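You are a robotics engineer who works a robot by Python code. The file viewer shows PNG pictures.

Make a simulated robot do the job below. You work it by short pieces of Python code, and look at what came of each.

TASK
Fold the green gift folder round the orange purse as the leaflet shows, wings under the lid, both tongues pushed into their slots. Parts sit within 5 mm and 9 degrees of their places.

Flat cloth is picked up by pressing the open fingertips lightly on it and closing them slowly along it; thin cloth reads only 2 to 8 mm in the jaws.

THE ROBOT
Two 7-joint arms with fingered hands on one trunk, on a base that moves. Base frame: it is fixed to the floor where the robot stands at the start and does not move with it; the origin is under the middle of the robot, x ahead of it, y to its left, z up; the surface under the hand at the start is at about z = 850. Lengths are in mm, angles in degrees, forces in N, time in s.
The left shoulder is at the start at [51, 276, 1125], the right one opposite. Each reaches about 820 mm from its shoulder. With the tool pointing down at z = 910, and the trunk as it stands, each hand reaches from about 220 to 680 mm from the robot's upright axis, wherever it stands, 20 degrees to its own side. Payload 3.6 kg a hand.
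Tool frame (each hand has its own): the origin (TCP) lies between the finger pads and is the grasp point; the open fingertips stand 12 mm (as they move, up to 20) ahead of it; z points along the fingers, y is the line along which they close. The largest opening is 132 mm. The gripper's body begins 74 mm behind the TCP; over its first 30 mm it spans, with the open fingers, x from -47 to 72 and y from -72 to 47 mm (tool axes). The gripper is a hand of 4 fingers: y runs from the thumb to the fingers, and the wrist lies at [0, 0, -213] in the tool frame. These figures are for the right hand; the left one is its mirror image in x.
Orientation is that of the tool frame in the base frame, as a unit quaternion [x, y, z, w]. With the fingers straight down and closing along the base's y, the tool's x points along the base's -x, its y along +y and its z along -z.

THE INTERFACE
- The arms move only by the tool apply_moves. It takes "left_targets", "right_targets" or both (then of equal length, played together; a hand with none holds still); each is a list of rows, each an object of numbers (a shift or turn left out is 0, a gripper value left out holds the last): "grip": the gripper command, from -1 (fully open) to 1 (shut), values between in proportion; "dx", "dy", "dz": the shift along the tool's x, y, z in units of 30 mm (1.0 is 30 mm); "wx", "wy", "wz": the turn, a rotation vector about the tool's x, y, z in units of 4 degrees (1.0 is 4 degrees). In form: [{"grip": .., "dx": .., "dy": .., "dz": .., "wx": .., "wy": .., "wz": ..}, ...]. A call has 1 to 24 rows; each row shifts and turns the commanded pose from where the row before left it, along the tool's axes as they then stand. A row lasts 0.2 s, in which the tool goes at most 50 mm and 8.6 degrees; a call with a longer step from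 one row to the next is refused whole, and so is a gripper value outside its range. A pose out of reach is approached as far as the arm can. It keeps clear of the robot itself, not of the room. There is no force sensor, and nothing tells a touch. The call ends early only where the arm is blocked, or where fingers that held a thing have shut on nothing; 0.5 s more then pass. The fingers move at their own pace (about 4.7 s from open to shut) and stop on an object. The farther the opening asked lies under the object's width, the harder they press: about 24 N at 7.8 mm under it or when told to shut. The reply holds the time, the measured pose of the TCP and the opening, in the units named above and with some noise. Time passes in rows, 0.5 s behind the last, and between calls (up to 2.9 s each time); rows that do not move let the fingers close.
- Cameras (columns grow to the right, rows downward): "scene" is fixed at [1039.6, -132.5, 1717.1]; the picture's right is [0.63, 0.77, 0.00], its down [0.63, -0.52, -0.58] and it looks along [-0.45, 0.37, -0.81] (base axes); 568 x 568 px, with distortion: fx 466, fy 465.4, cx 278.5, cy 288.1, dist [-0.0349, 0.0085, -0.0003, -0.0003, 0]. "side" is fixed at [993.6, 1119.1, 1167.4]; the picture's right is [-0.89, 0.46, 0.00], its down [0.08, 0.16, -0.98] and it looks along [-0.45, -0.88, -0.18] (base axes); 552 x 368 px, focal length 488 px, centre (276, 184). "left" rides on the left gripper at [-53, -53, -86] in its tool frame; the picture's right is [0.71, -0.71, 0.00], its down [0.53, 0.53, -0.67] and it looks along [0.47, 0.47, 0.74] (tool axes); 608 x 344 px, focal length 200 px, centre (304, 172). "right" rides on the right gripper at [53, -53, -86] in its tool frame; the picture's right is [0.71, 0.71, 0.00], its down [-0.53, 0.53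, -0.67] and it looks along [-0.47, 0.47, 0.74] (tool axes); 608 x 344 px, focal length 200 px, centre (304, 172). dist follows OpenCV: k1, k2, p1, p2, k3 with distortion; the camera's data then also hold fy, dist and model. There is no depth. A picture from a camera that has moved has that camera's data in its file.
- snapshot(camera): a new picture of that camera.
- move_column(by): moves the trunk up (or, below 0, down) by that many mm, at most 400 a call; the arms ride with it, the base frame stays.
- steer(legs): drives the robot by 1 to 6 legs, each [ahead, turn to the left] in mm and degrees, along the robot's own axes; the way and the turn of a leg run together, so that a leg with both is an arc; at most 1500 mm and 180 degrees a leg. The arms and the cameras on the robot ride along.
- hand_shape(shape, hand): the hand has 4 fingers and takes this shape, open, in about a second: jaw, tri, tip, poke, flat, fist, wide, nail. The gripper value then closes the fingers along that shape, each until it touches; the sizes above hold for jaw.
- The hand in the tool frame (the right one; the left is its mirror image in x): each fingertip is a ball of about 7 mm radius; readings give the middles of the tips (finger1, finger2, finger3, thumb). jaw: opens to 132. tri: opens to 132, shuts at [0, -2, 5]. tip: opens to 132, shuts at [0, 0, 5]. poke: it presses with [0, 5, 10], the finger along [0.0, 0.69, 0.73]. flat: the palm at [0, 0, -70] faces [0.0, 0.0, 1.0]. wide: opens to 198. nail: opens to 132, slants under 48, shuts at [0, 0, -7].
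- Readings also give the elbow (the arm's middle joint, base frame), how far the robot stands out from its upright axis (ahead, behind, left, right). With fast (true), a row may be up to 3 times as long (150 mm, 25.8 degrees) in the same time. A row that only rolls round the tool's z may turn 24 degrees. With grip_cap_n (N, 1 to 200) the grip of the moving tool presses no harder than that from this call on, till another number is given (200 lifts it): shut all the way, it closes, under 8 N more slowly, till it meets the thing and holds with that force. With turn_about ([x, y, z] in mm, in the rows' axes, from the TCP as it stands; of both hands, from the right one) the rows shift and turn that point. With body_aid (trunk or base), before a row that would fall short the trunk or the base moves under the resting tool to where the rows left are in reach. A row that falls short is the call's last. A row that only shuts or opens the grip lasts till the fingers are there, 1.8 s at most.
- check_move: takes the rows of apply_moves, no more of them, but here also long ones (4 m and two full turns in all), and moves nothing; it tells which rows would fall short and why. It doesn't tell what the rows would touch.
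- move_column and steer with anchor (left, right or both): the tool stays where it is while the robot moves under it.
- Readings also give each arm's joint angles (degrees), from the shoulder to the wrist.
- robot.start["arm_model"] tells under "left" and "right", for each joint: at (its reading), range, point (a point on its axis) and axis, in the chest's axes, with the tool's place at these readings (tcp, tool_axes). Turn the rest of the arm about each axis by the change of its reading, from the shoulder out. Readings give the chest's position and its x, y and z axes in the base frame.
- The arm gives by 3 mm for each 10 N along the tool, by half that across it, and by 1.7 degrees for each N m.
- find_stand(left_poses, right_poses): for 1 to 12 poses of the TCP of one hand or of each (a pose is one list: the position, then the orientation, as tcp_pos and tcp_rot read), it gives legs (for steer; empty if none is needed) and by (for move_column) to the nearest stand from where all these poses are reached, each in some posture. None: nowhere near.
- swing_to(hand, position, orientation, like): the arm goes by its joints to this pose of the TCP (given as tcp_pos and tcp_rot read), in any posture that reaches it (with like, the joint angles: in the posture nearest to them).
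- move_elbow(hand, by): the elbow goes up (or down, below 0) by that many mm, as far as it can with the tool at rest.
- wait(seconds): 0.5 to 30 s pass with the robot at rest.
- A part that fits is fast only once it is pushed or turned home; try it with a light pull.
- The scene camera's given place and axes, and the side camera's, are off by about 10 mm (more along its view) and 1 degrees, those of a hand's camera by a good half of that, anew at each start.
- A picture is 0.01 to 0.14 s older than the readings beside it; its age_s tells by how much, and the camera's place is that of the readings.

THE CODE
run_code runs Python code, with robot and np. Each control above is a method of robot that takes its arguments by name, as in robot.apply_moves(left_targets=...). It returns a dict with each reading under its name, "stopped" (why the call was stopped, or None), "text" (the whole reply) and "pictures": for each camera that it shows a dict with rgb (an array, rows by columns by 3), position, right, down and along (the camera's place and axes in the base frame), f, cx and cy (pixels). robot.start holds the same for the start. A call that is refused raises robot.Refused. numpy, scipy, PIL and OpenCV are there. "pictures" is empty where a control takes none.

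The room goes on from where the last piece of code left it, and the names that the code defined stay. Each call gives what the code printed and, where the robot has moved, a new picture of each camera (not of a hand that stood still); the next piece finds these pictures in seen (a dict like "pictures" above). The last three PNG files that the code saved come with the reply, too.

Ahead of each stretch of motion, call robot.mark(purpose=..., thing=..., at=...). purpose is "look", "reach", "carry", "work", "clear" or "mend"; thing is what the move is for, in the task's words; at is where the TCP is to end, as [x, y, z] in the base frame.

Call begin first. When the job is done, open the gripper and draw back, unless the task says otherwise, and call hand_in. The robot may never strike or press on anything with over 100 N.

Request:
begin()

```text
The code runs in /workdir/runs/start0.
t: 0.0
left_tcp_pos: [437.1, 203.4, 1129.1]
left_tcp_rot: [0.0, 1.0, -0.001, -0.001]
left_gripper_width: 131.8
left_shape: jaw
left_fingertips: [[-73.0, 0.2, 5.0], [0.4, 73.2, 4.9], [73.3, 0.0, 4.9], [0.5, -73.3, 5.0]]
left_joint angles: [97.2, 55.4, -51.5, 94.7, -72.2, 115.2, -23.2]
left_elbow: [310.7, 429.1, 1213.2]
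right_tcp_pos: [324.6, -143.6, 1093.4]
right_tcp_rot: [0.0, 1.0, 0.0, 0.0]
right_gripper_width: 131.7
right_shape: jaw
right_fingertips: [[71.8, -0.4, 5.9], [-0.3, 71.5, 5.4], [-71.8, 0.5, 4.8], [-0.1, -72.9, 4.6]]
right_joint angles: [93.2, 49.4, -44.2, 119.2, 115.0, -111.7, 6.6]
right_elbow: [324.5, -406.7, 1188.6]
trunk travel left (down, up): [-381.0, 295.0]
robot x, y, heading: [0.7, -0.3, -0.1]
stands out: [518.0, 250.0, 501.0, 478.0]
chest position: [9.8, 0.4, 1104.0]
chest axes: [[0.9989, 0.0, -0.0474], [0.0, 1.0, 0.0], [0.0474, 0.0, 0.9989]]
at 0 s; pictures: scene, right, left, side
```

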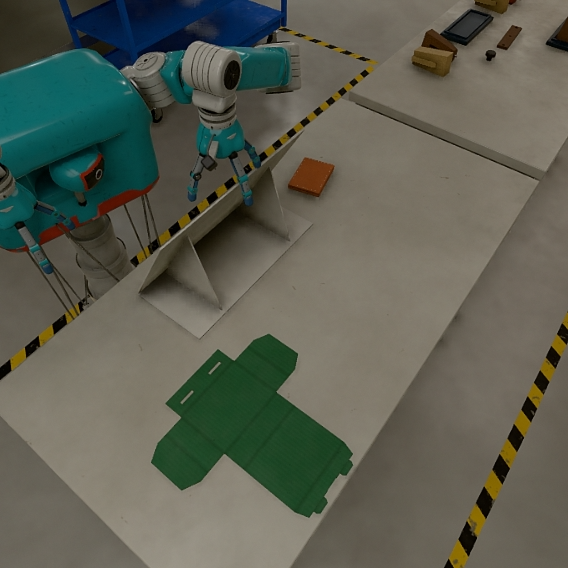

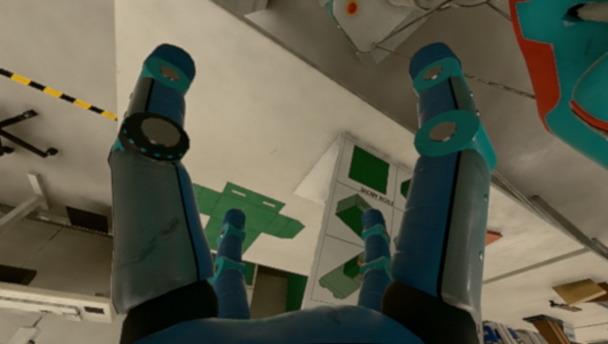

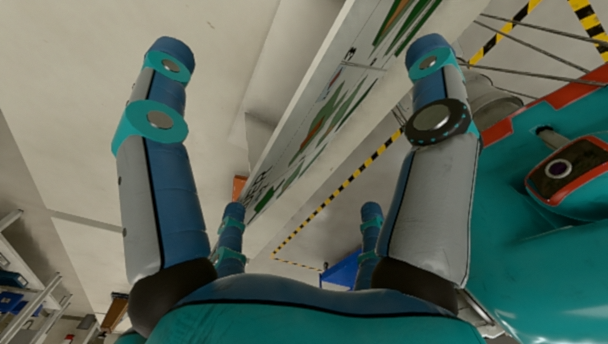

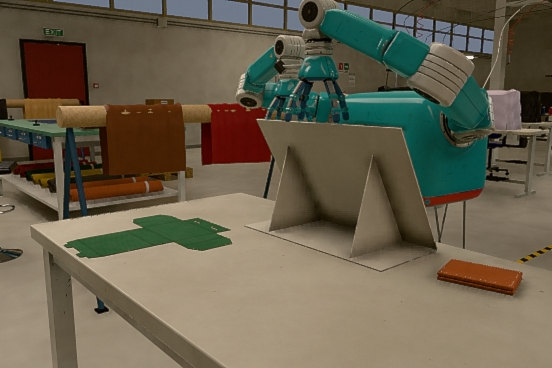

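```python
from PIL import Image
import cv2, json
st=robot.start
print(st.keys())
for k,v in st.items():
    if k not in('pictures','text'): print(k,v)
P=st['pictures']
for k,p in P.items():
    print(k,{a:b for a,b in p.items() if a!='rgb'})
def save(p,name,s=2,box=None):
    im=Image.fromarray(np.asarray(p['rgb'] if isinstance(p,dict) else p).astype(np.uint8))
    if box: im=im.crop(box)
    im=im.resize((int(im.width*s),int(im.height*s)),Image.LANCZOS); im.save(name)
save(P['scene'],'a.png',4,(130,310,380,540))
save(P['right'],'b.png',5,(270,110,450,330))
save(P['left'],'c.png',2)
```

```text
dict_keys(['stopped', 'text', 't', 'left_tcp_pos', 'left_tcp_rot', 'left_gripper_width', 'left_shape', 'left_fingertips', 'left_joint angles', 'left_elbow', 'right_tcp_pos', 'right_tcp_rot', 'right_gripper_width', 'right_shape', 'right_fingertips', 'right_joint angles', 'right_elbow', 'trunk travel left (down, up)', 'robot x, y, heading', 'stands out', 'chest position', 'chest axes', 'pictures', 'arm_model'])
stopped None
t 0.0
left_tcp_pos [437.1, 203.4, 1129.1]
left_tcp_rot [0.0, 1.0, -0.001, -0.001]
left_gripper_width 131.8
left_shape jaw
left_fingertips [[-73.0, 0.2, 5.0], [0.4, 73.2, 4.9], [73.3, 0.0, 4.9], [0.5, -73.3, 5.0]]
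left_joint angles [97.2, 55.4, -51.5, 94.7, -72.2, 115.2, -23.2]
left_elbow [310.7, 429.1, 1213.2]
right_tcp_pos [324.6, -143.6, 1093.4]
right_tcp_rot [0.0, 1.0, 0.0, 0.0]
right_gripper_width 131.7
right_shape jaw
right_fingertips [[71.8, -0.4, 5.9], [-0.3, 71.5, 5.4], [-71.8, 0.5, 4.8], [-0.1, -72.9, 4.6]]
right_joint angles [93.2, 49.4, -44.2, 119.2, 115.0, -111.7, 6.6]
right_elbow [324.5, -406.7, 1188.6]
trunk travel left (down, up) [-381.0, 295.0]
robot x, y, heading [0.7, -0.3, -0.1]
stands out [518.0, 250.0, 501.0, 478.0]
chest position [9.8, 0.4, 1104.0]
chest axes [[0.9989, 0.0, -0.0474], [0.0, 1.0, 0.0], [0.0474, 0.0, 0.9989]]
arm_model {'left': {'at': [97.19, 55.36, -51.46, 94.75, -72.2, 115.21, -23.16], 'range': [[-66.0, 170.0], [-23.0, 147.0], [-147.0, 147.0], [2.0, 144.0], [-164.0, 164.0], [-115.0, 115.0], [-172.0, 172.0]], 'point': [[18.9, 214.6, 1.5], [38.8, 275.9, 23.1], [111.8, 328.5, 49.1], [293.8, 428.1, 123.3], [348.3, 365.8, 173.2], [414.0, 202.9, 259.9], [416.6, 202.9, 204.9]], 'axis': [[0.0003, -0.9553, -0.2955], [-0.1261, -0.2932, 0.9477], [-0.7797, -0.5613, -0.2774], [0.4807, -0.2528, -0.8396], [-0.3353, 0.8318, -0.4424], [0.9184, 0.3932, 0.0433], [-0.0472, 0.0002, 0.9989]], 'slides': [False, False, False, False, False, False, False], 'tcp': [424.0, 202.9, 47.2], 'tool_axes': [[-0.9989, 0.0001, -0.0472], [0.0001, 1.0, -0.0002], [0.0472, -0.0002, -0.9989]]}, 'right': {'at': [93.23, 49.35, -44.15, 119.17, 115.04, -111.67, 6.61], 'range': [[-66.0, 170.0], [-23.0, 147.0], [-147.0, 147.0], [2.0, 144.0], [-164.0, 164.0], [-115.0, 115.0], [-172.0, 172.0]], 'point': [[18.9, -214.6, 1.5], [38.9, -276.3, 21.8], [118.0, -322.6, 40.8], [312.2, -407.8, 100.8], [326.9, -324.2, 147.0], [302.5, -143.5, 218.3], [305.2, -143.5, 163.3]], 'axis': [[-0.0003, -0.9553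, 0.2955], [0.0572, -0.295, -0.9538], [0.845, -0.4945, 0.2037], [-0.4214, -0.3811, 0.8229], [-0.1244, 0.9231, 0.3638], [0.9922, 0.1151, 0.0471], [0.0474, 0.0, -0.9989]], 'slides': [False, False, False, False, False, False, False], 'tcp': [312.7, -143.5, 5.6], 'tool_axes': [[-0.9989, 0.0, -0.0474], [0.0, 1.0, 0.0], [0.0474, 0.0, -0.9989]]}}
scene {'position': array([1039.6, -132.5, 1717.1]), 'right': array([0.6347, 0.7728, 0.    ]), 'down': array([ 0.6286, -0.5162, -0.5817]), 'along': array([-0.4495,  0.3692, -0.8134]), 'f': 466.0, 'cx': 278.5, 'cy': 288.1, 'fy': 465.4, 'dist': array([-0.0349,  0.0085, -0.0003, -0.0003,  0.    ]), 'model': 'radial', 'age_s': 0.038}
right {'position': array([ 271.8, -197.3, 1180.4]), 'right': array([-0.7069,  0.7073,  0.0009]), 'down': array([0.5269, 0.5259, 0.6678]), 'along': array([ 0.4717,  0.4725, -0.7444]), 'f': 199.7, 'cx': 304.0, 'cy': 172.0, 'age_s': 0.019}
left {'position': array([ 492.2,  149.3, 1215.3]), 'right': array([-0.7073, -0.7069,  0.0013]), 'down': array([-0.5253,  0.5267,  0.6683]), 'along': array([-0.4731,  0.472 , -0.7439]), 'f': 199.7, 'cx': 304.0, 'cy': 172.0, 'age_s': 0.032}
side {'position': array([ 993.6, 1119.1, 1167.4]), 'right': array([-0.8898,  0.4564,  0.    ]), 'down': array([ 0.0821,  0.1601, -0.9837]), 'along': array([-0.4489, -0.8753, -0.1799]), 'f': 488.5, 'cx': 276.0, 'cy': 184.0, 'age_s': 0.077}
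at 0 s; pictures: a.png, b.png, c.png
```

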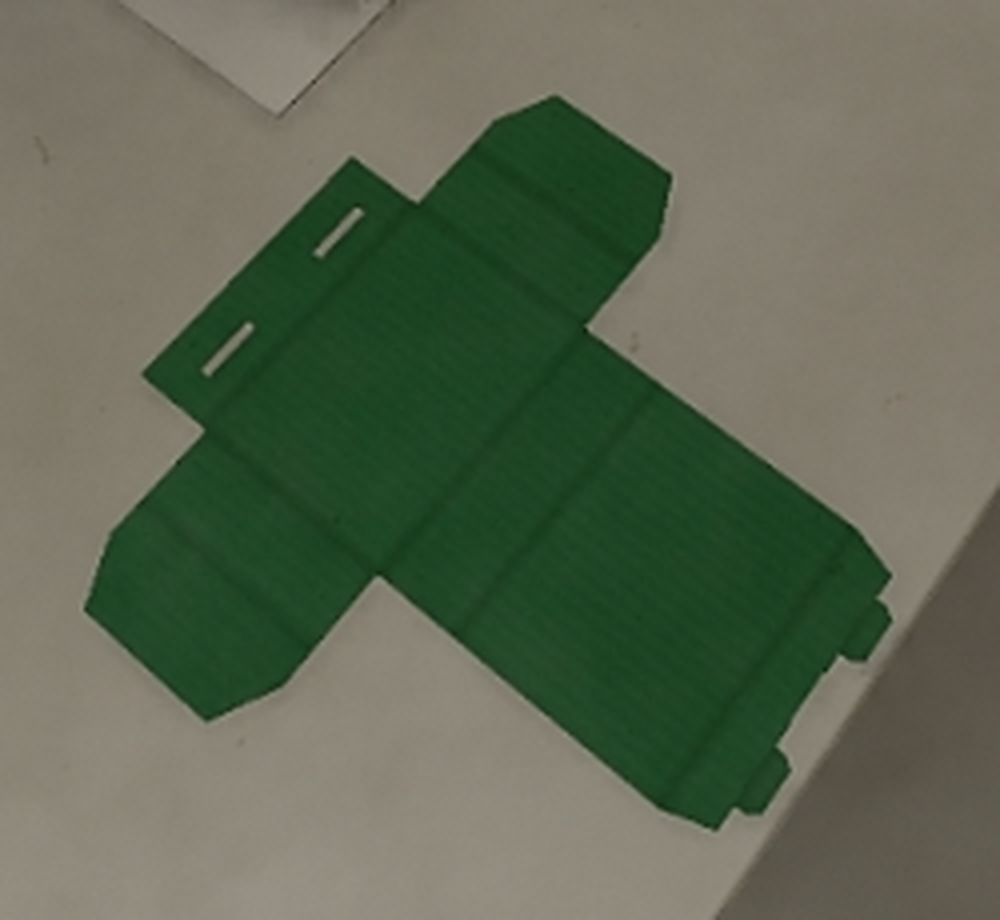

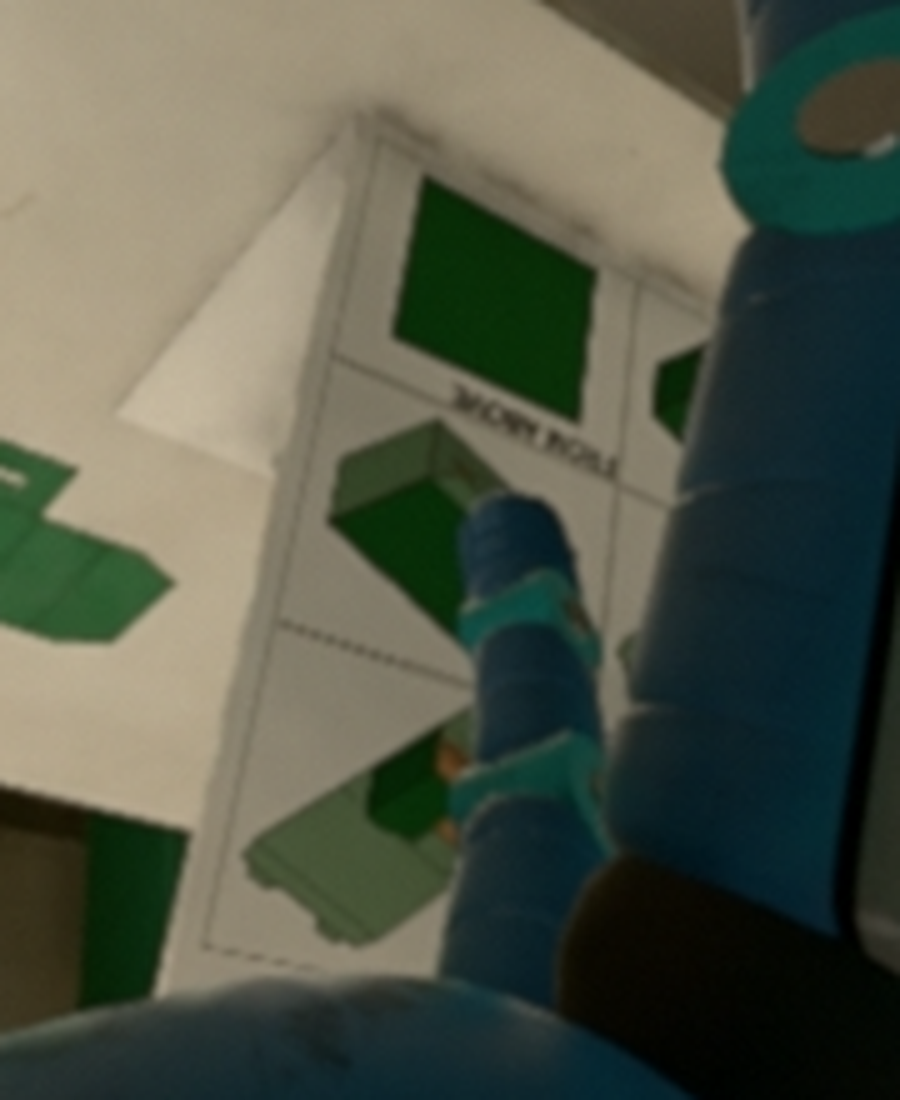

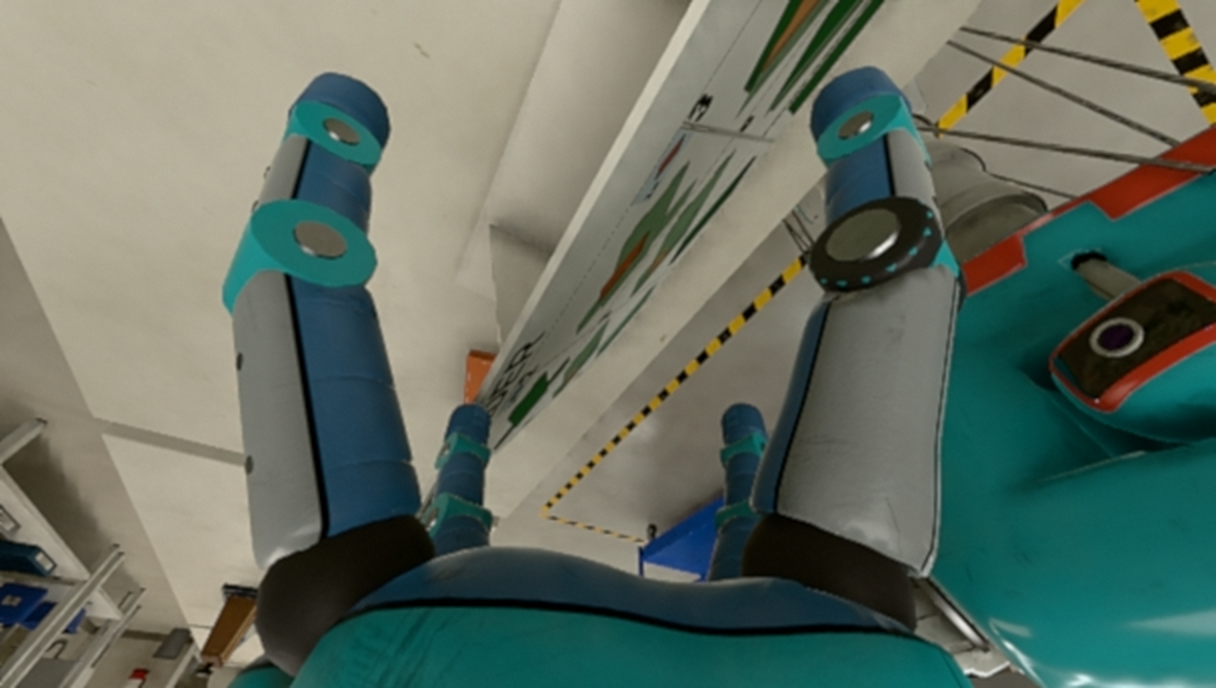

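```python
from scipy.spatial.transform import Rotation as Rot, Slerp
def proj(p,X):
    X=np.asarray(X,float); d=X-p['position']
    z=d@p['along']; x=d@p['right']/z; y=d@p['down']/z
    if 'dist' in p:
        k1,k2,p1,p2,k3=p['dist']; r2=x*x+y*y; s=1+k1*r2+k2*r2*r2+k3*r2**3
        x,y=x*s+2*p1*x*y+p2*(r2+2*x*x), y*s+p1*(r2+2*y*y)+2*p2*x*y
    u=p['cx']+p['f']*x; v=p['cy']+p.get('fy',p['f'])*y
    u=np.where(z>0,u,-1e4)
    return np.stack([u,v],-1)
def ray(p,u,v):
    x=(u-p['cx'])/p['f']; y=(v-p['cy'])/p.get('fy',p['f'])
    if 'dist' in p:
        K=np.array([[p['f'],0,p['cx']],[0,p['fy'],p['cy']],[0,0,1.]])
        x,y=cv2.undistortPoints(np.array([[[u,v]]],float),K,np.array(p['dist']))[0,0]
    d=x*p['right']+y*p['down']+p['along']; return d/np.linalg.norm(d)
def onz(p,u,v,z=850):
    d=ray(p,u,v); return p['position']+d*(z-p['position'][2])/d[2]
def tri(obs):
    A=np.zeros((3,3));b=np.zeros(3)
    for p,u,v in obs:
        d=ray(p,u,v);M=np.eye(3)-np.outer(d,d);A+=M;b+=M@p['position']
    X=np.linalg.solve(A,b)
    return X,[round(float(np.linalg.norm(np.cross(X-p['position'],ray(p,u,v)))),1) for p,u,v in obs]
def ortho(p,x0,x1,y0,y1,z=850,s=2,grid=50,name=None,gain=1):
    xs=np.arange(x1,x0,-1/s); ys=np.arange(y1,y0,-1/s)
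    X,Y=np.meshgrid(xs,ys,indexing='ij')
    uv=proj(p,np.stack([X,Y,np.full_like(X,z)],-1)).astype(np.float32)-0.5
    im=cv2.remap(np.asarray(p['rgb']).astype(np.uint8),uv[...,0],uv[...,1],cv2.INTER_CUBIC)
    im=np.clip(im*float(gain),0,255).astype(np.uint8)
    if grid:
        o=im.copy()
        for x in range(int(np.ceil(x0/grid))*grid,int(x1),grid):
            r=int((x1-x)*s); cv2.line(o,(0,r),(im.shape[1],r),(255,255,255),1)
        for y in range(int(np.ceil(y0/grid))*grid,int(y1),grid):
            c=int((y1-y)*s); cv2.line(o,(c,0),(c,im.shape[0]),(255,255,255),1)
        im=cv2.addWeighted(im,.8,o,.2,0)
        for x in range(int(np.ceil(x0/grid))*grid,int(x1),grid):
            cv2.putText(im,str(x),(2,int((x1-x)*s)-2),0,.4,(255,255,0),1)
        for y in range(int(np.ceil(y0/grid))*grid,int(y1),grid):
            cv2.putText(im,str(y),(int((y1-y)*s)+2,12),0,.4,(255,255,0),1)
    if name: Image.fromarray(im).save(name)
    return im
def avg(cam,n=8):
    ps=[robot.snapshot(camera=cam)['pictures'][cam] for i in range(n)]
    p=dict(ps[-1]); p['rgb']=np.mean([q['rgb'].astype(float) for q in ps],0); 
    p['position']=np.mean([q['position'] for q in ps],0)
    return p
r=robot.snapshot(camera='scene'); print(r['text'])
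ortho(P['scene'],150,950,-500,750,s=1,name='a.png');
ortho(P['side'],150,950,-500,750,s=1,name='b.png');
ortho(P['right'],150,950,-500,750,s=1,name='c.png');
```

```text
taken
at 0 s; pictures: a.png, b.png, c.png
```

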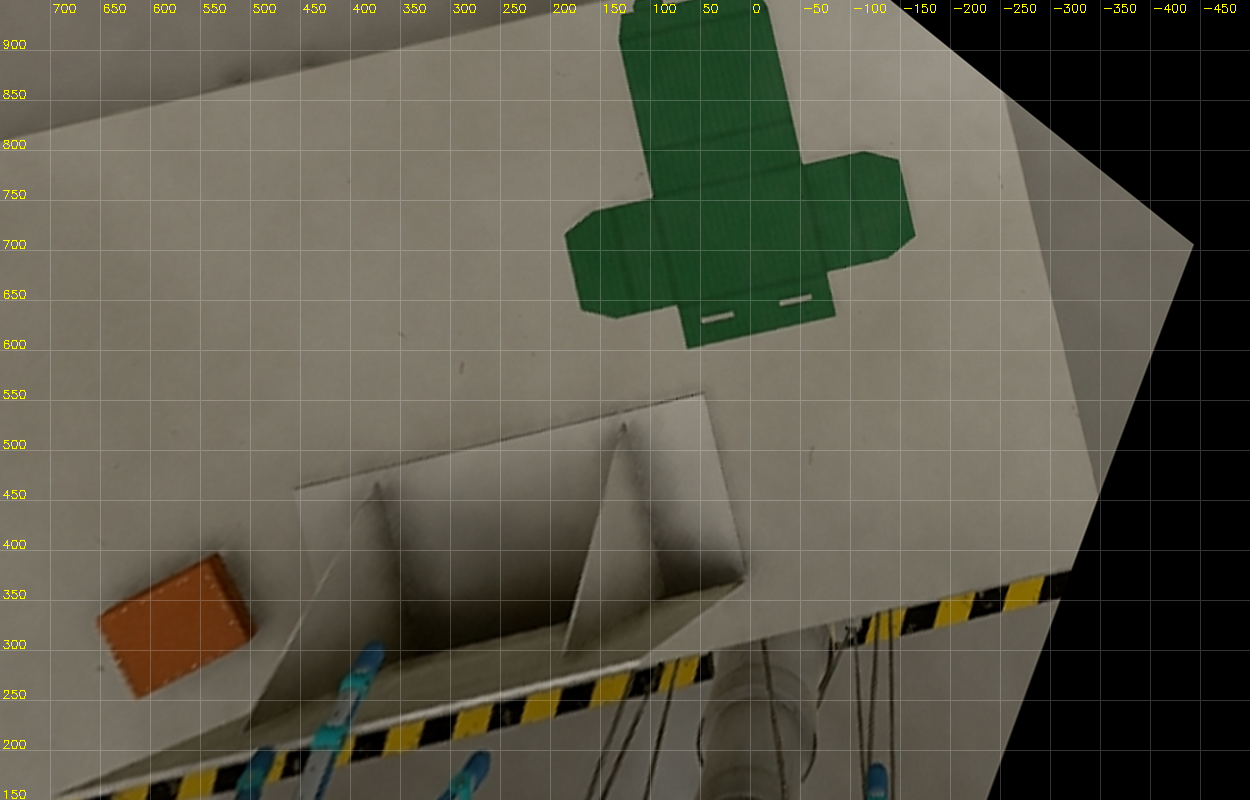

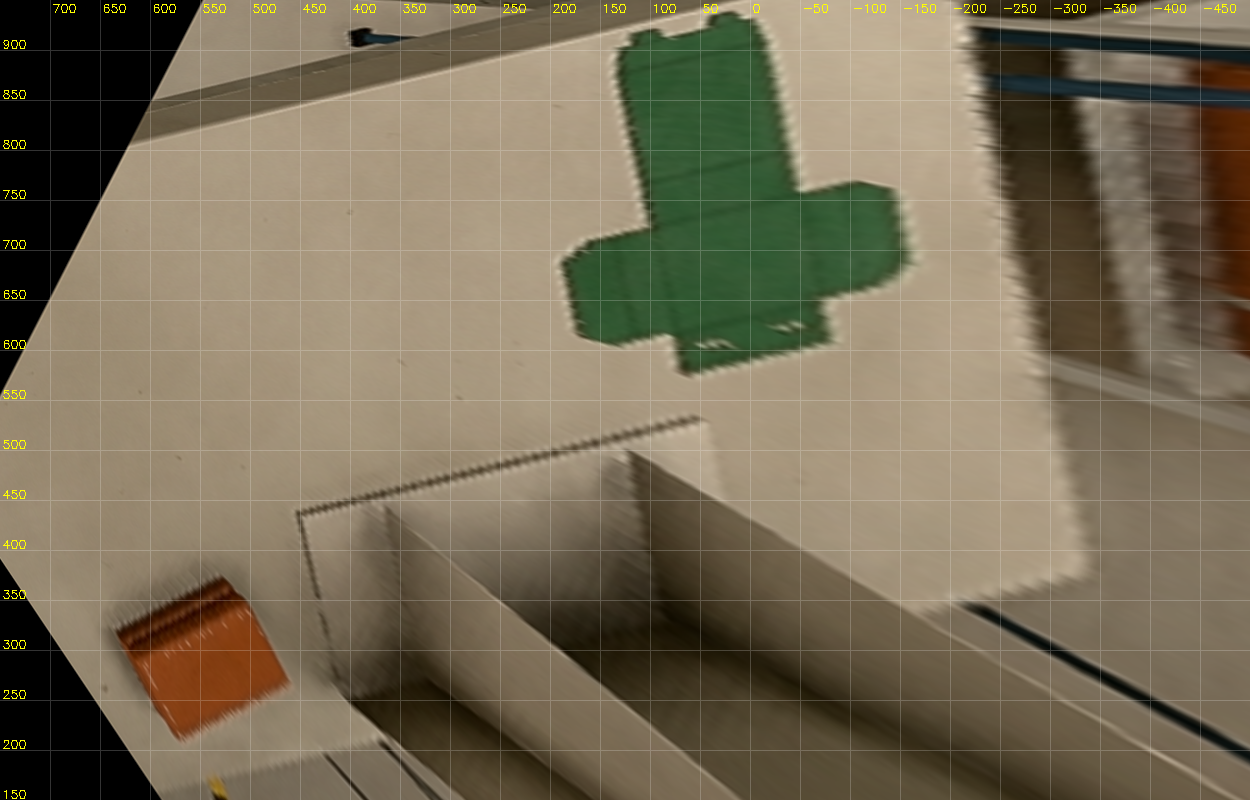

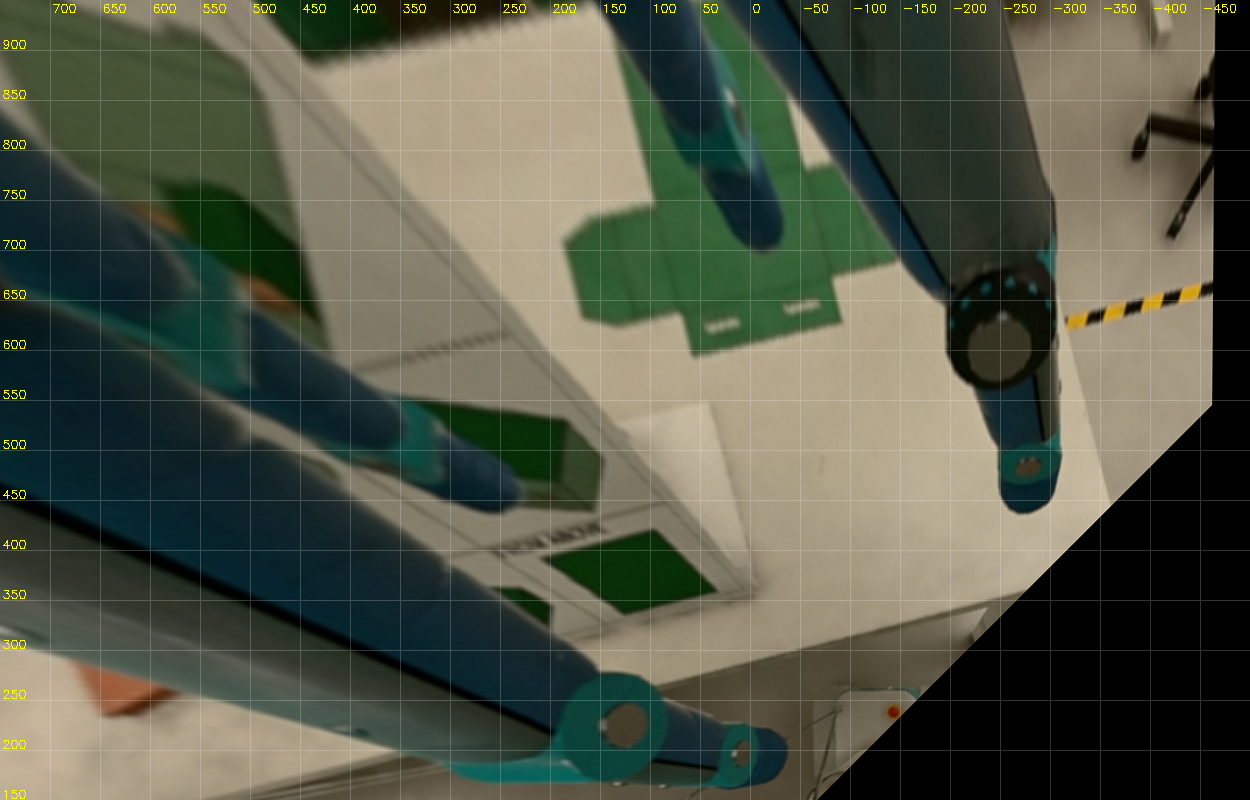

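```python
A0={c:avg(c,8) for c in ['scene','side','left','right']}
save(A0['scene'],'a.png',4,(120,110,350,350))
save(A0['side'],'b.png',4,(230,60,540,310))
save(A0['scene'],'c.png',2)
```

```text
at 0 s; pictures: a.png, b.png, c.png
```

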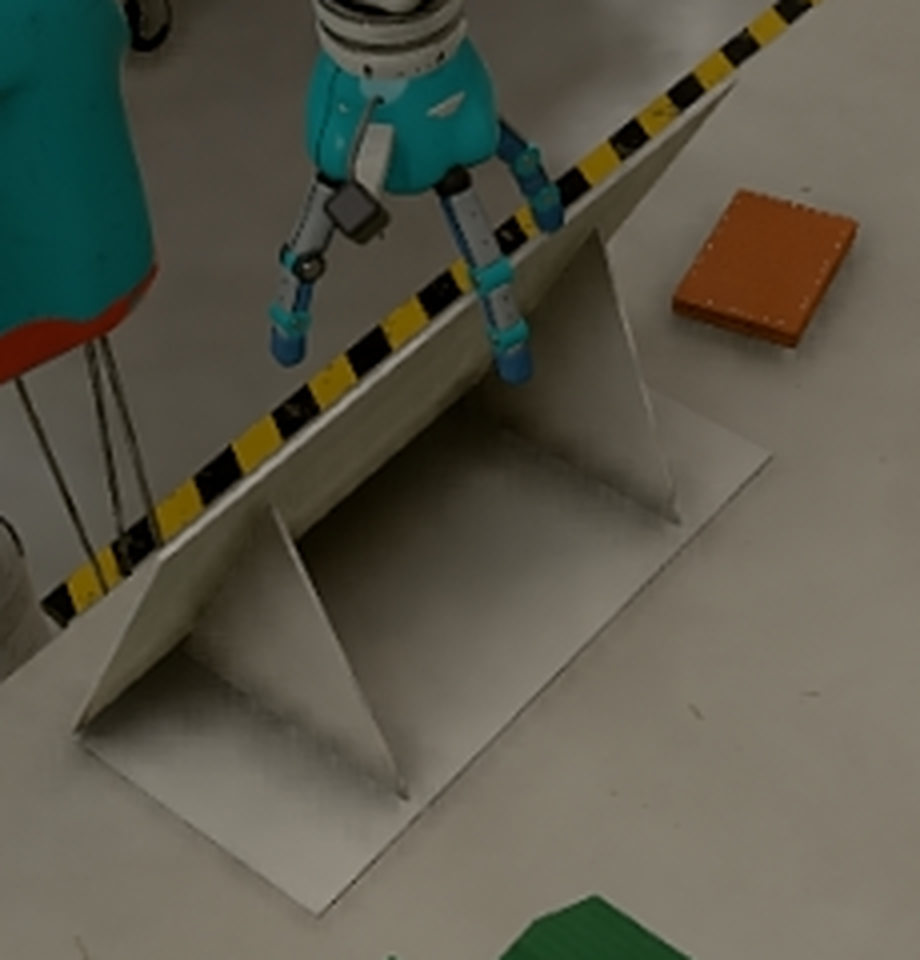

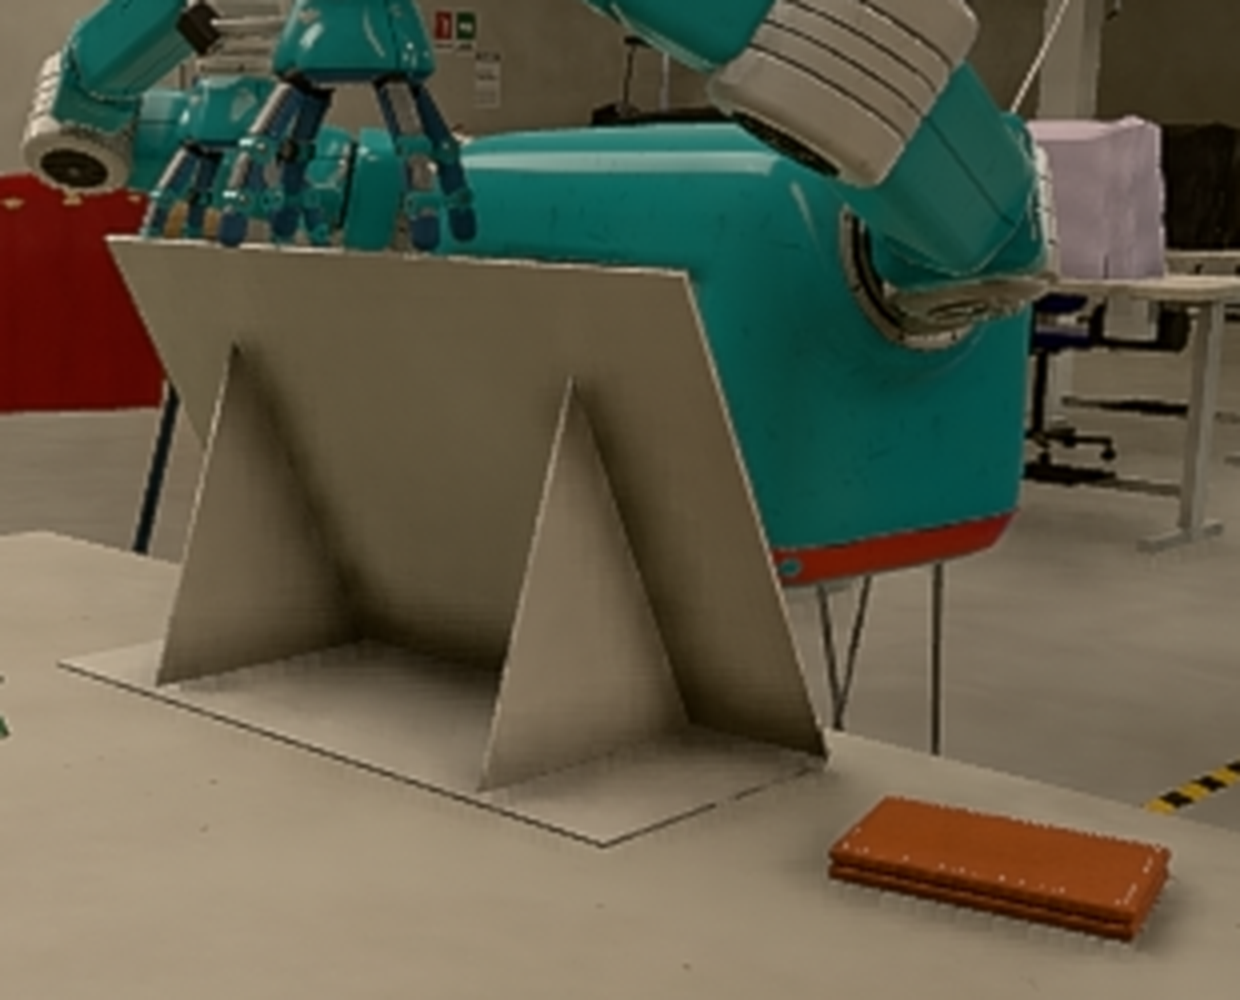

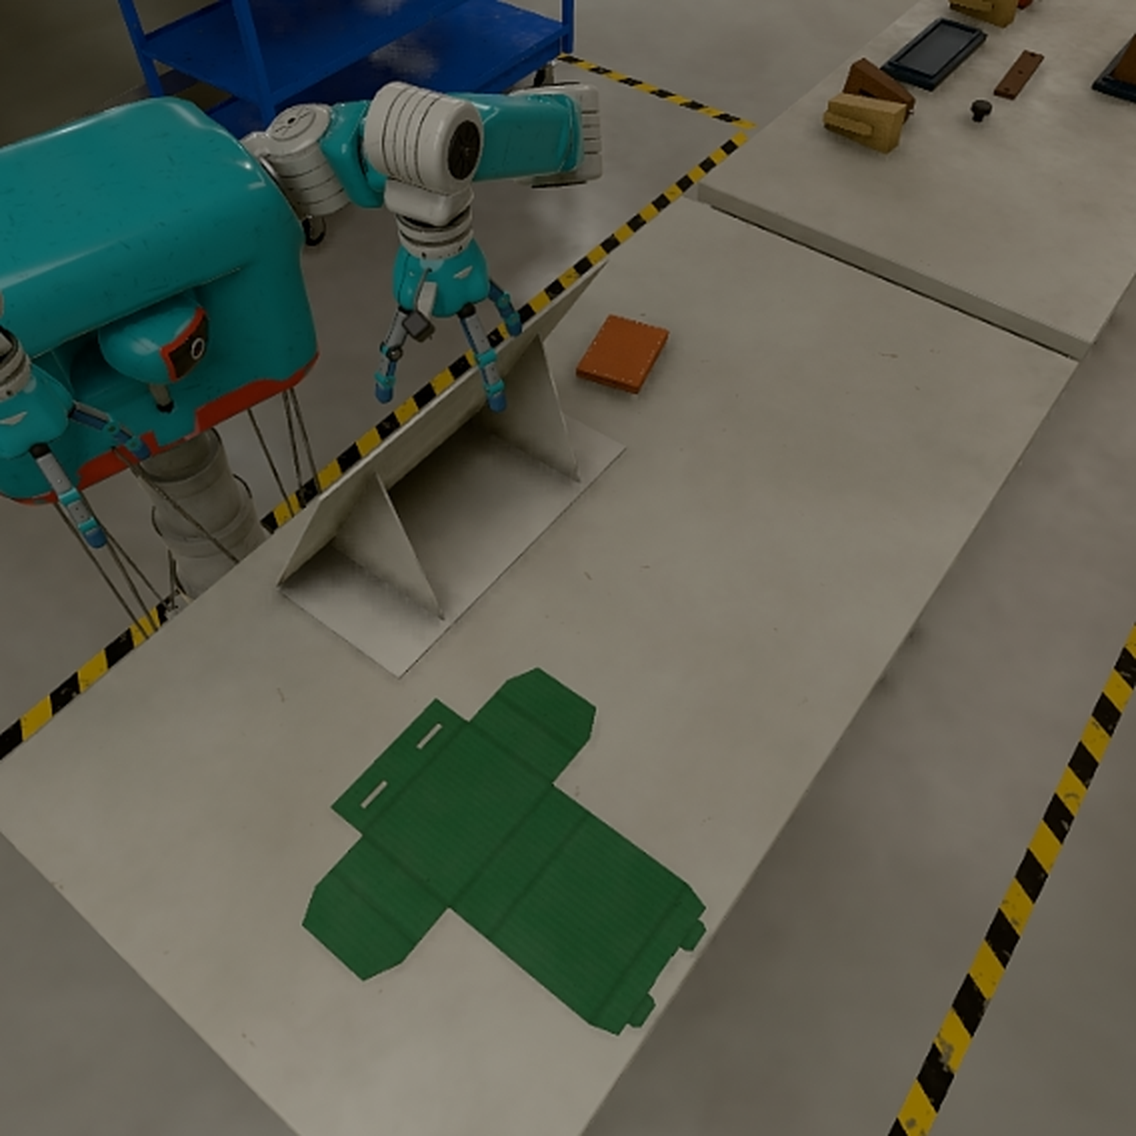

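```python
from scipy.optimize import least_squares
def tipsW(r,h):
    R=Rot.from_quat(r[h+'_tcp_rot']); return R.apply(np.array(r[h+'_fingertips']))+np.array(r[h+'_tcp_pos'])
TL=tipsW(st,'left');TR=tipsW(st,'right');print(TL,TR)
sc=lambda u,v:(120+u/4,110+v/4); sd=lambda u,v:(230+u/4,60+v/4); sf=lambda u,v:(130+u/4,310+v/4)
def fromortho(p,c,r): return tuple(proj(p,[950-r,750-c,850]))
def corr(p,x):
    q=dict(p); R=Rot.from_rotvec(np.radians(x[3:6]))
    q['position']=p['position']+x[:3]
    for k in('right','down','along'): q[k]=R.apply(p[k])
    return q
known=[('scene',sc(288,348),TL[3]),('scene',sc(515,366),TL[0]),('scene',sc(548,216),TL[1]),
('side',sd(232,234),TL[0]),('side',sd(288,224),TL[3]),('side',sd(425,237),TL[1]),('side',sd(462,228),TL[2]),
('scene',(96/2,538/2),TR[2]),('scene',(141/2,450/2),TR[1])]
S_=P['side'];R_=P['right'];C_=P['scene']
free=[({'scene':sc(160,556),'side':sd(107,237)},None),({'scene':sc(733,82),'side':sd(686,271)},None),
({'scene':sc(318,916),'side':sd(58,662),'right':fromortho(R_,708,402)},851),({'scene':sc(772,456),'side':sd(605,846)},851),
({'scene':sc(272,503),'side':sd(236,346)},None),({'scene':sc(598,230),'side':sd(573,378)},None),
({'scene':sc(405,798),'side':sd(158,684)},852),({'scene':sc(678,523),'side':sd(481,790)},852),
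({'scene':fromortho(C_,687,349),'side':fromortho(S_,682,376),'right':fromortho(R_,693,357)},850.5),
({'scene':fromortho(C_,836,316),'side':fromortho(S_,833,341),'right':fromortho(R_,843,322)},850.5),
({'scene':fromortho(C_,565,234),'side':fromortho(S_,562,261),'right':fromortho(R_,563,243)},850.5),
({'scene':fromortho(C_,652,197),'side':fromortho(S_,652,228),'right':fromortho(R_,654,205)},850.5),
({'scene':fromortho(C_,803,164),'side':fromortho(S_,799,194),'right':fromortho(R_,804,169)},850.5),
]
cams=['scene','side','right']
X0=[tri([(P[c],*uv) for c,uv in o.items()])[0] for o,z in free]
def res(x):
    C={c:corr(P[c],x[6*i:6*i+6]) for i,c in enumerate(cams)}
    r=[]
    for i,c in enumerate(cams):
        k=1 if i<2 else .5
        r+=list(x[6*i:6*i+3]/(7*k))+list(x[6*i+3:6*i+6]/(.7*k))
    dz=x[18]; r.append(dz/3)
    for c,uv,X in known: r+=list((proj(C[c],X)-uv)/.7)
    for j,(o,z) in enumerate(free):
        X=x[19+3*j:22+3*j]
        for c,uv in o.items(): r+=list((proj(C[c],X)-uv)/.5)
        if z: r.append((X[2]-z-dz)/.5)
    return np.array(r)
s=least_squares(res,np.r_[np.zeros(19),np.ravel(X0)])
np.set_printoptions(precision=2,suppress=True,linewidth=150)
print(s.cost,s.x[:18].reshape(3,6),s.x[18]);print(s.x[19:].reshape(-1,3))
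CAL={c:s.x[6*i:6*i+6] for i,c in enumerate(cams)}
pts=s.x[19:].reshape(-1,3)
Cs=corr(A0['scene'],CAL['scene']);Cd=corr(A0['side'],CAL['side']);Cr=corr(A0['right'],CAL['right'])
print(onz(Cs,*sc(75,737)),onz(Cd,*sd(828,762)))
LB_R=onz(Cs,*sc(75,735),853);LB_L=onz(Cd,*sd(828,757),853);LT_R=pts[0];LT_L=pts[1]
def leaf(p,name,s=3):
    e1=(LT_R-LT_L);W=np.linalg.norm(e1);e1=e1/W
    e2=(LB_R+LB_L-LT_R-LT_L)/2;e2-=e1*(e2@e1);H=np.linalg.norm(e2);e2/=H
    a,b=np.meshgrid(np.arange(-15,W+15,1/s),np.arange(-15,H+15,1/s))
    uv=proj(p,LT_L+a[...,None]*e1+b[...,None]*e2).astype(np.float32)-.5
    im=cv2.remap(np.asarray(p['rgb']).astype(np.float32),uv[...,0],uv[...,1],cv2.INTER_CUBIC)
    im=np.clip(im*1.4,0,255).astype(np.uint8)
    Image.fromarray(im).save(name); return W,H
print(leaf(Cr,'a.png',2)); leaf(A0['left'],'b.png',2)
ortho(Cs,550,1020,-230,250,s=2.4,name='c.png',gain=1.6);
```

```text
[[ 510.08985362  203.58985362 1123.95362029]
 [ 436.69005442  276.59005442 1124.05441989]
 [ 363.79034662  203.39034662 1124.34661931]
 [ 436.59014762  130.09014762 1124.2476197 ]] [[ 252.8 -144.  1087.5]
 [ 324.9  -72.1 1088. ]
 [ 396.4 -143.1 1088.6]
 [ 324.7 -216.5 1088.8]]
18.52244977366794 [[-10.75  -5.41  -2.43   0.16   0.14   1.09]
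 [  0.34   5.26   4.59  -0.08  -0.     0.85]
 [ -1.13  -1.15  -1.21  -0.25   0.11  -0.13]] 1.6794023069850126
[[ 501.69   23.41 1114.6 ]
 [ 396.96  428.42 1113.21]
 [ 542.34   34.21  852.74]
 [ 439.1   440.66  852.47]
 [ 451.63   98.67 1052.58]
 [ 391.23  341.38 1054.85]
 [ 510.19  111.49  853.84]
 [ 448.26  355.76  853.9 ]
 [ 585.55   50.78  852.08]
 [ 622.2   -97.33  852.19]
 [ 698.48  175.25  852.06]
 [ 735.98   88.41  852.21]
 [ 772.03  -60.78  852.17]]
[357.05 -11.15 850.  ] [252.62 389.48 850.  ]
(np.float64(418.33161050001496), np.float64(300.0118392665797))
at 0 s; pictures: a.png, b.png, c.png
```

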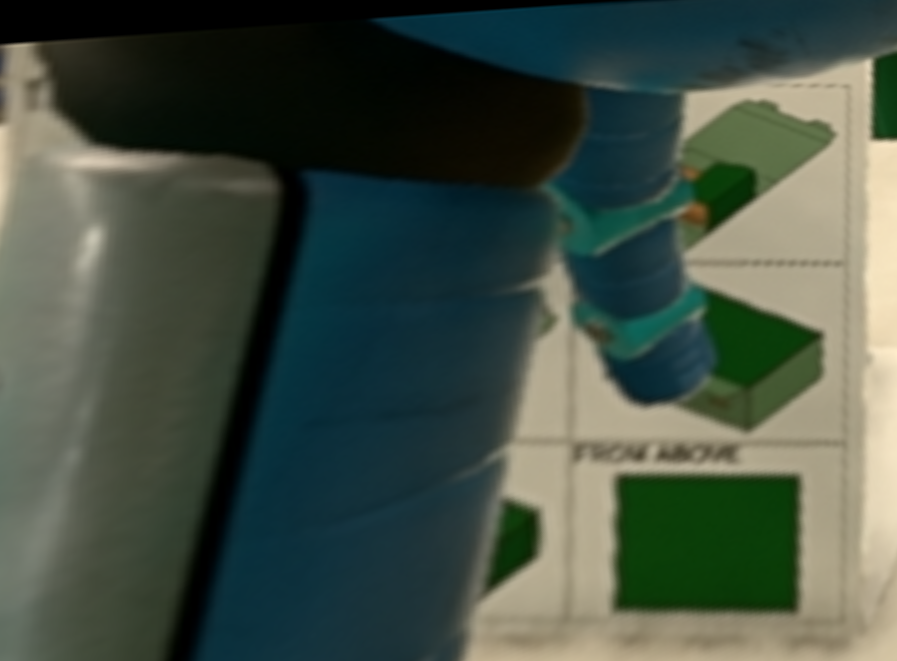

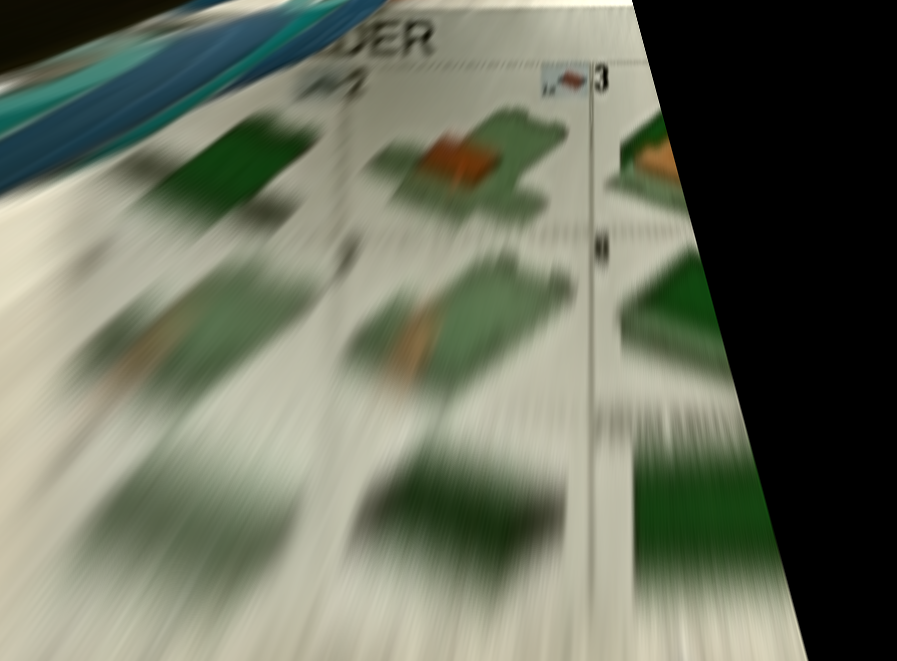

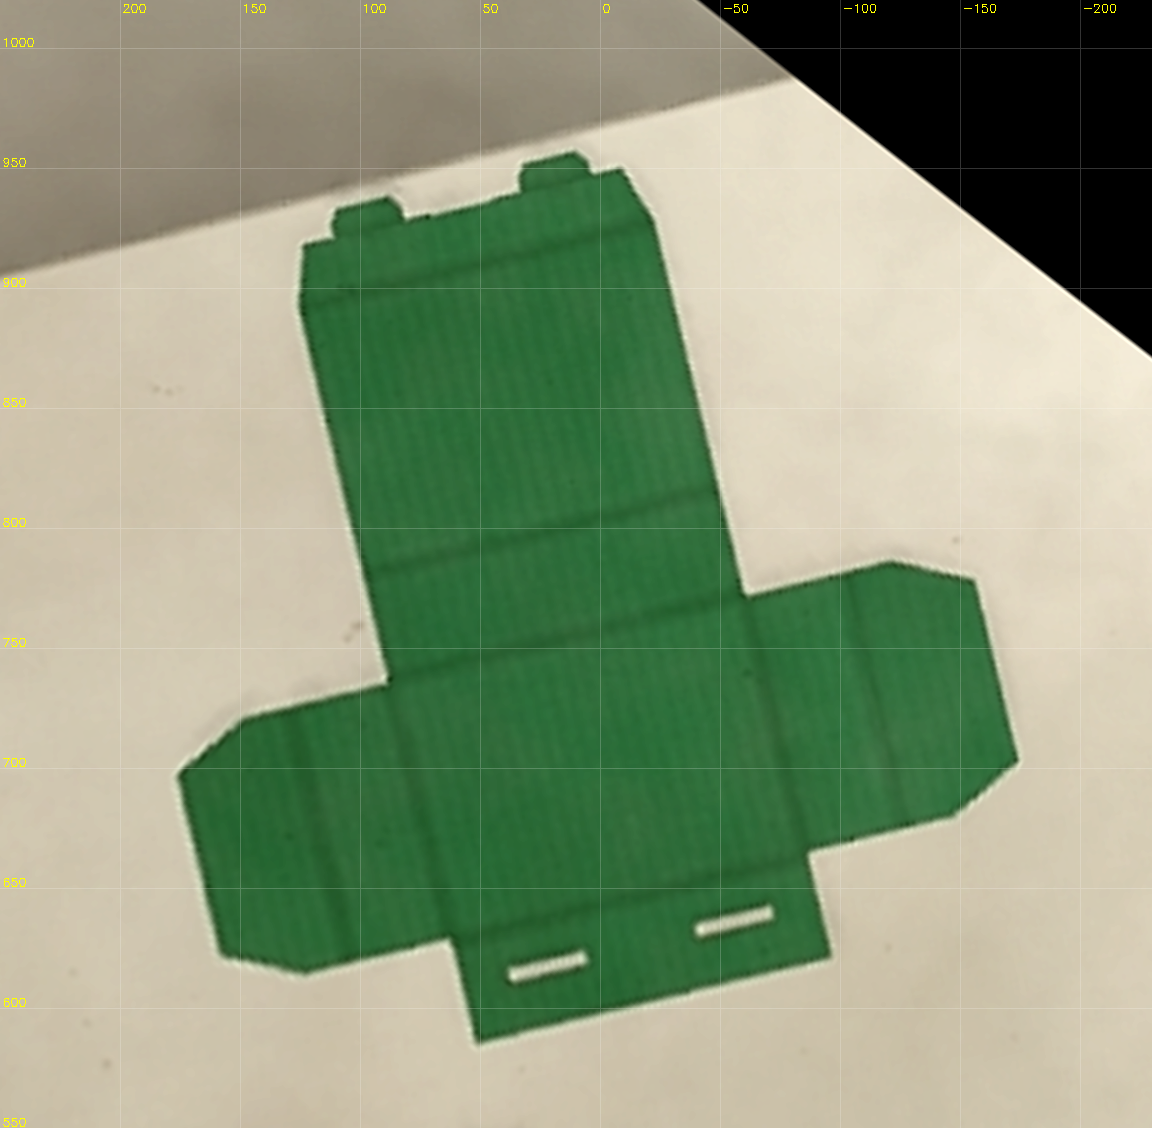

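```python
TH=np.radians(13.75); O=np.array([700.5,1.0,850.]); 
def setF(o,th):
    global O,TH,U,V,RF
    O=np.array(o,float);TH=th;U=np.array([np.cos(th),np.sin(th),0]);V=np.array([-np.sin(th),np.cos(th),0]);RF=Rot.from_euler('z',th)
setF(O,TH)
Z=np.array([0,0,1.])
def W(p): return O+RF.apply(np.asarray(p,float))
def F(p): return RF.inv().apply(np.asarray(p,float)-O)
def orthoF(p,u0,u1,v0,v1,h=2,s=3,grid=20,name=None,gain=1.5):
    us=np.arange(u1,u0,-1/s); vs=np.arange(v1,v0,-1/s)
    a,b=np.meshgrid(us,vs,indexing='ij')
    uv=proj(p,O+a[...,None]*U+b[...,None]*V+h*Z).astype(np.float32)-0.5
    im=cv2.remap(np.asarray(p['rgb']).astype(np.float32),uv[...,0],uv[...,1],cv2.INTER_CUBIC)
    im=np.clip(im*float(gain),0,255).astype(np.uint8)
    if grid:
        o=im.copy()
        for x in range(int(np.ceil(u0/grid))*grid,int(u1),grid):
            r=int((u1-x)*s); cv2.line(o,(0,r),(im.shape[1],r),(255,255,255),1)
        for y in range(int(np.ceil(v0/grid))*grid,int(v1),grid):
            c=int((v1-y)*s); cv2.line(o,(c,0),(c,im.shape[0]),(255,255,255),1)
        im=cv2.addWeighted(im,.8,o,.2,0)
        for x in range(int(np.ceil(u0/grid))*grid,int(u1),grid):
            cv2.putText(im,str(x),(2,int((u1-x)*s)-2),0,.4,(0,0,255),1)
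        for y in range(int(np.ceil(v0/grid))*grid,int(v1),grid):
            cv2.putText(im,str(y),(int((v1-y)*s)+2,12),0,.4,(0,0,255),1)
    if name: Image.fromarray(im).save(name)
    return im
a=orthoF(Cs,-120,280,-200,200,name='a.png')
a0=orthoF(Cs,-120,280,-200,200,grid=0,gain=1).astype(float)
m=((a0[...,0]<82)&(a0[...,1]>a0[...,0]+8)).astype(np.uint8)
cn=max(cv2.findContours(m,cv2.RETR_EXTERNAL,cv2.CHAIN_APPROX_NONE)[0],key=len)
poly=cv2.approxPolyDP(cn,4,True)[:,0]; OUT=np.c_[280-poly[:,1]/3,200-poly[:,0]/3,np.full(len(poly),2)];print(OUT)
def overlay(p,lines,name,s=4,box=None,gain=1.4,col=(255,0,255),pts=None):
    im=np.asarray(p['rgb']).astype(np.float32)
    if box is None: box=(0,0,im.shape[1],im.shape[0])
    im=im[box[1]:box[3],box[0]:box[2]]
    im=np.clip(cv2.resize(im,None,fx=s,fy=s,interpolation=cv2.INTER_CUBIC)*gain,0,255).astype(np.uint8)
    for L in lines:
        uv=(proj(p,np.asarray(L))-np.array(box[:2]))*s
        if (np.abs(uv)<2e4).all(): cv2.polylines(im,[np.round((uv-.5)*16).astype(np.int32)],False,col,1,cv2.LINE_AA,4)
    if pts is not None:
        for q in (proj(p,np.asarray(pts))-np.array(box[:2]))*s: 
            if (np.abs(q)<2e4).all(): cv2.circle(im,(int(q[0]),int(q[1])),3,(255,255,0),1)
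    if name: Image.fromarray(im).save(name)
    return im
overlay(Cd,[W(np.r_[OUT,OUT[:1]])],'b.png',7,(55,200,245,275))
orthoF(Cs,-450,300,-350,800,s=1.1,grid=50,name='c.png');
```

```text
[[ 252.     49.33    2.  ]
 [ 246.33   53.67    2.  ]
 [ 240.67   54.33    2.  ]
 [ 239.67   67.33    2.  ]
 [ 217.33   74.67    2.  ]
 [  58.67   75.33    2.  ]
 [  55.33   77.      2.  ]
 [  55.33  138.33    2.  ]
 [  38.67  170.      2.  ]
 [ -37.33  170.33    2.  ]
 [ -54.    138.67    2.  ]
 [ -54.     77.33    2.  ]
 [ -58.33   75.67    2.  ]
 [ -94.67   76.33    2.  ]
 [ -99.     74.67    2.  ]
 [ -99.33  -74.33    2.  ]
 [ -97.    -76.33    2.  ]
 [ -54.67  -77.33    2.  ]
 [ -54.33 -139.      2.  ]
 [ -38.33 -170.67    2.  ]
 [  38.67 -170.67    2.  ]
 [  55.   -138.67    2.  ]
 [  54.67  -88.67    2.  ]
 [  56.33  -77.      2.  ]
 [ 216.    -77.      2.  ]
 [ 240.33  -68.33    2.  ]
 [ 240.67  -57.33    2.  ]
 [ 246.67  -56.      2.  ]
 [ 251.67  -51.33    2.  ]
 [ 251.33  -30.      2.  ]
 [ 240.67  -25.33    2.  ]
 [ 239.67   11.67    2.  ]
 [ 240.67   22.67    2.  ]
 [ 246.67   24.      2.  ]
 [ 252.     28.33    2.  ]]
at 0 s; pictures: a.png, b.png, c.png
```

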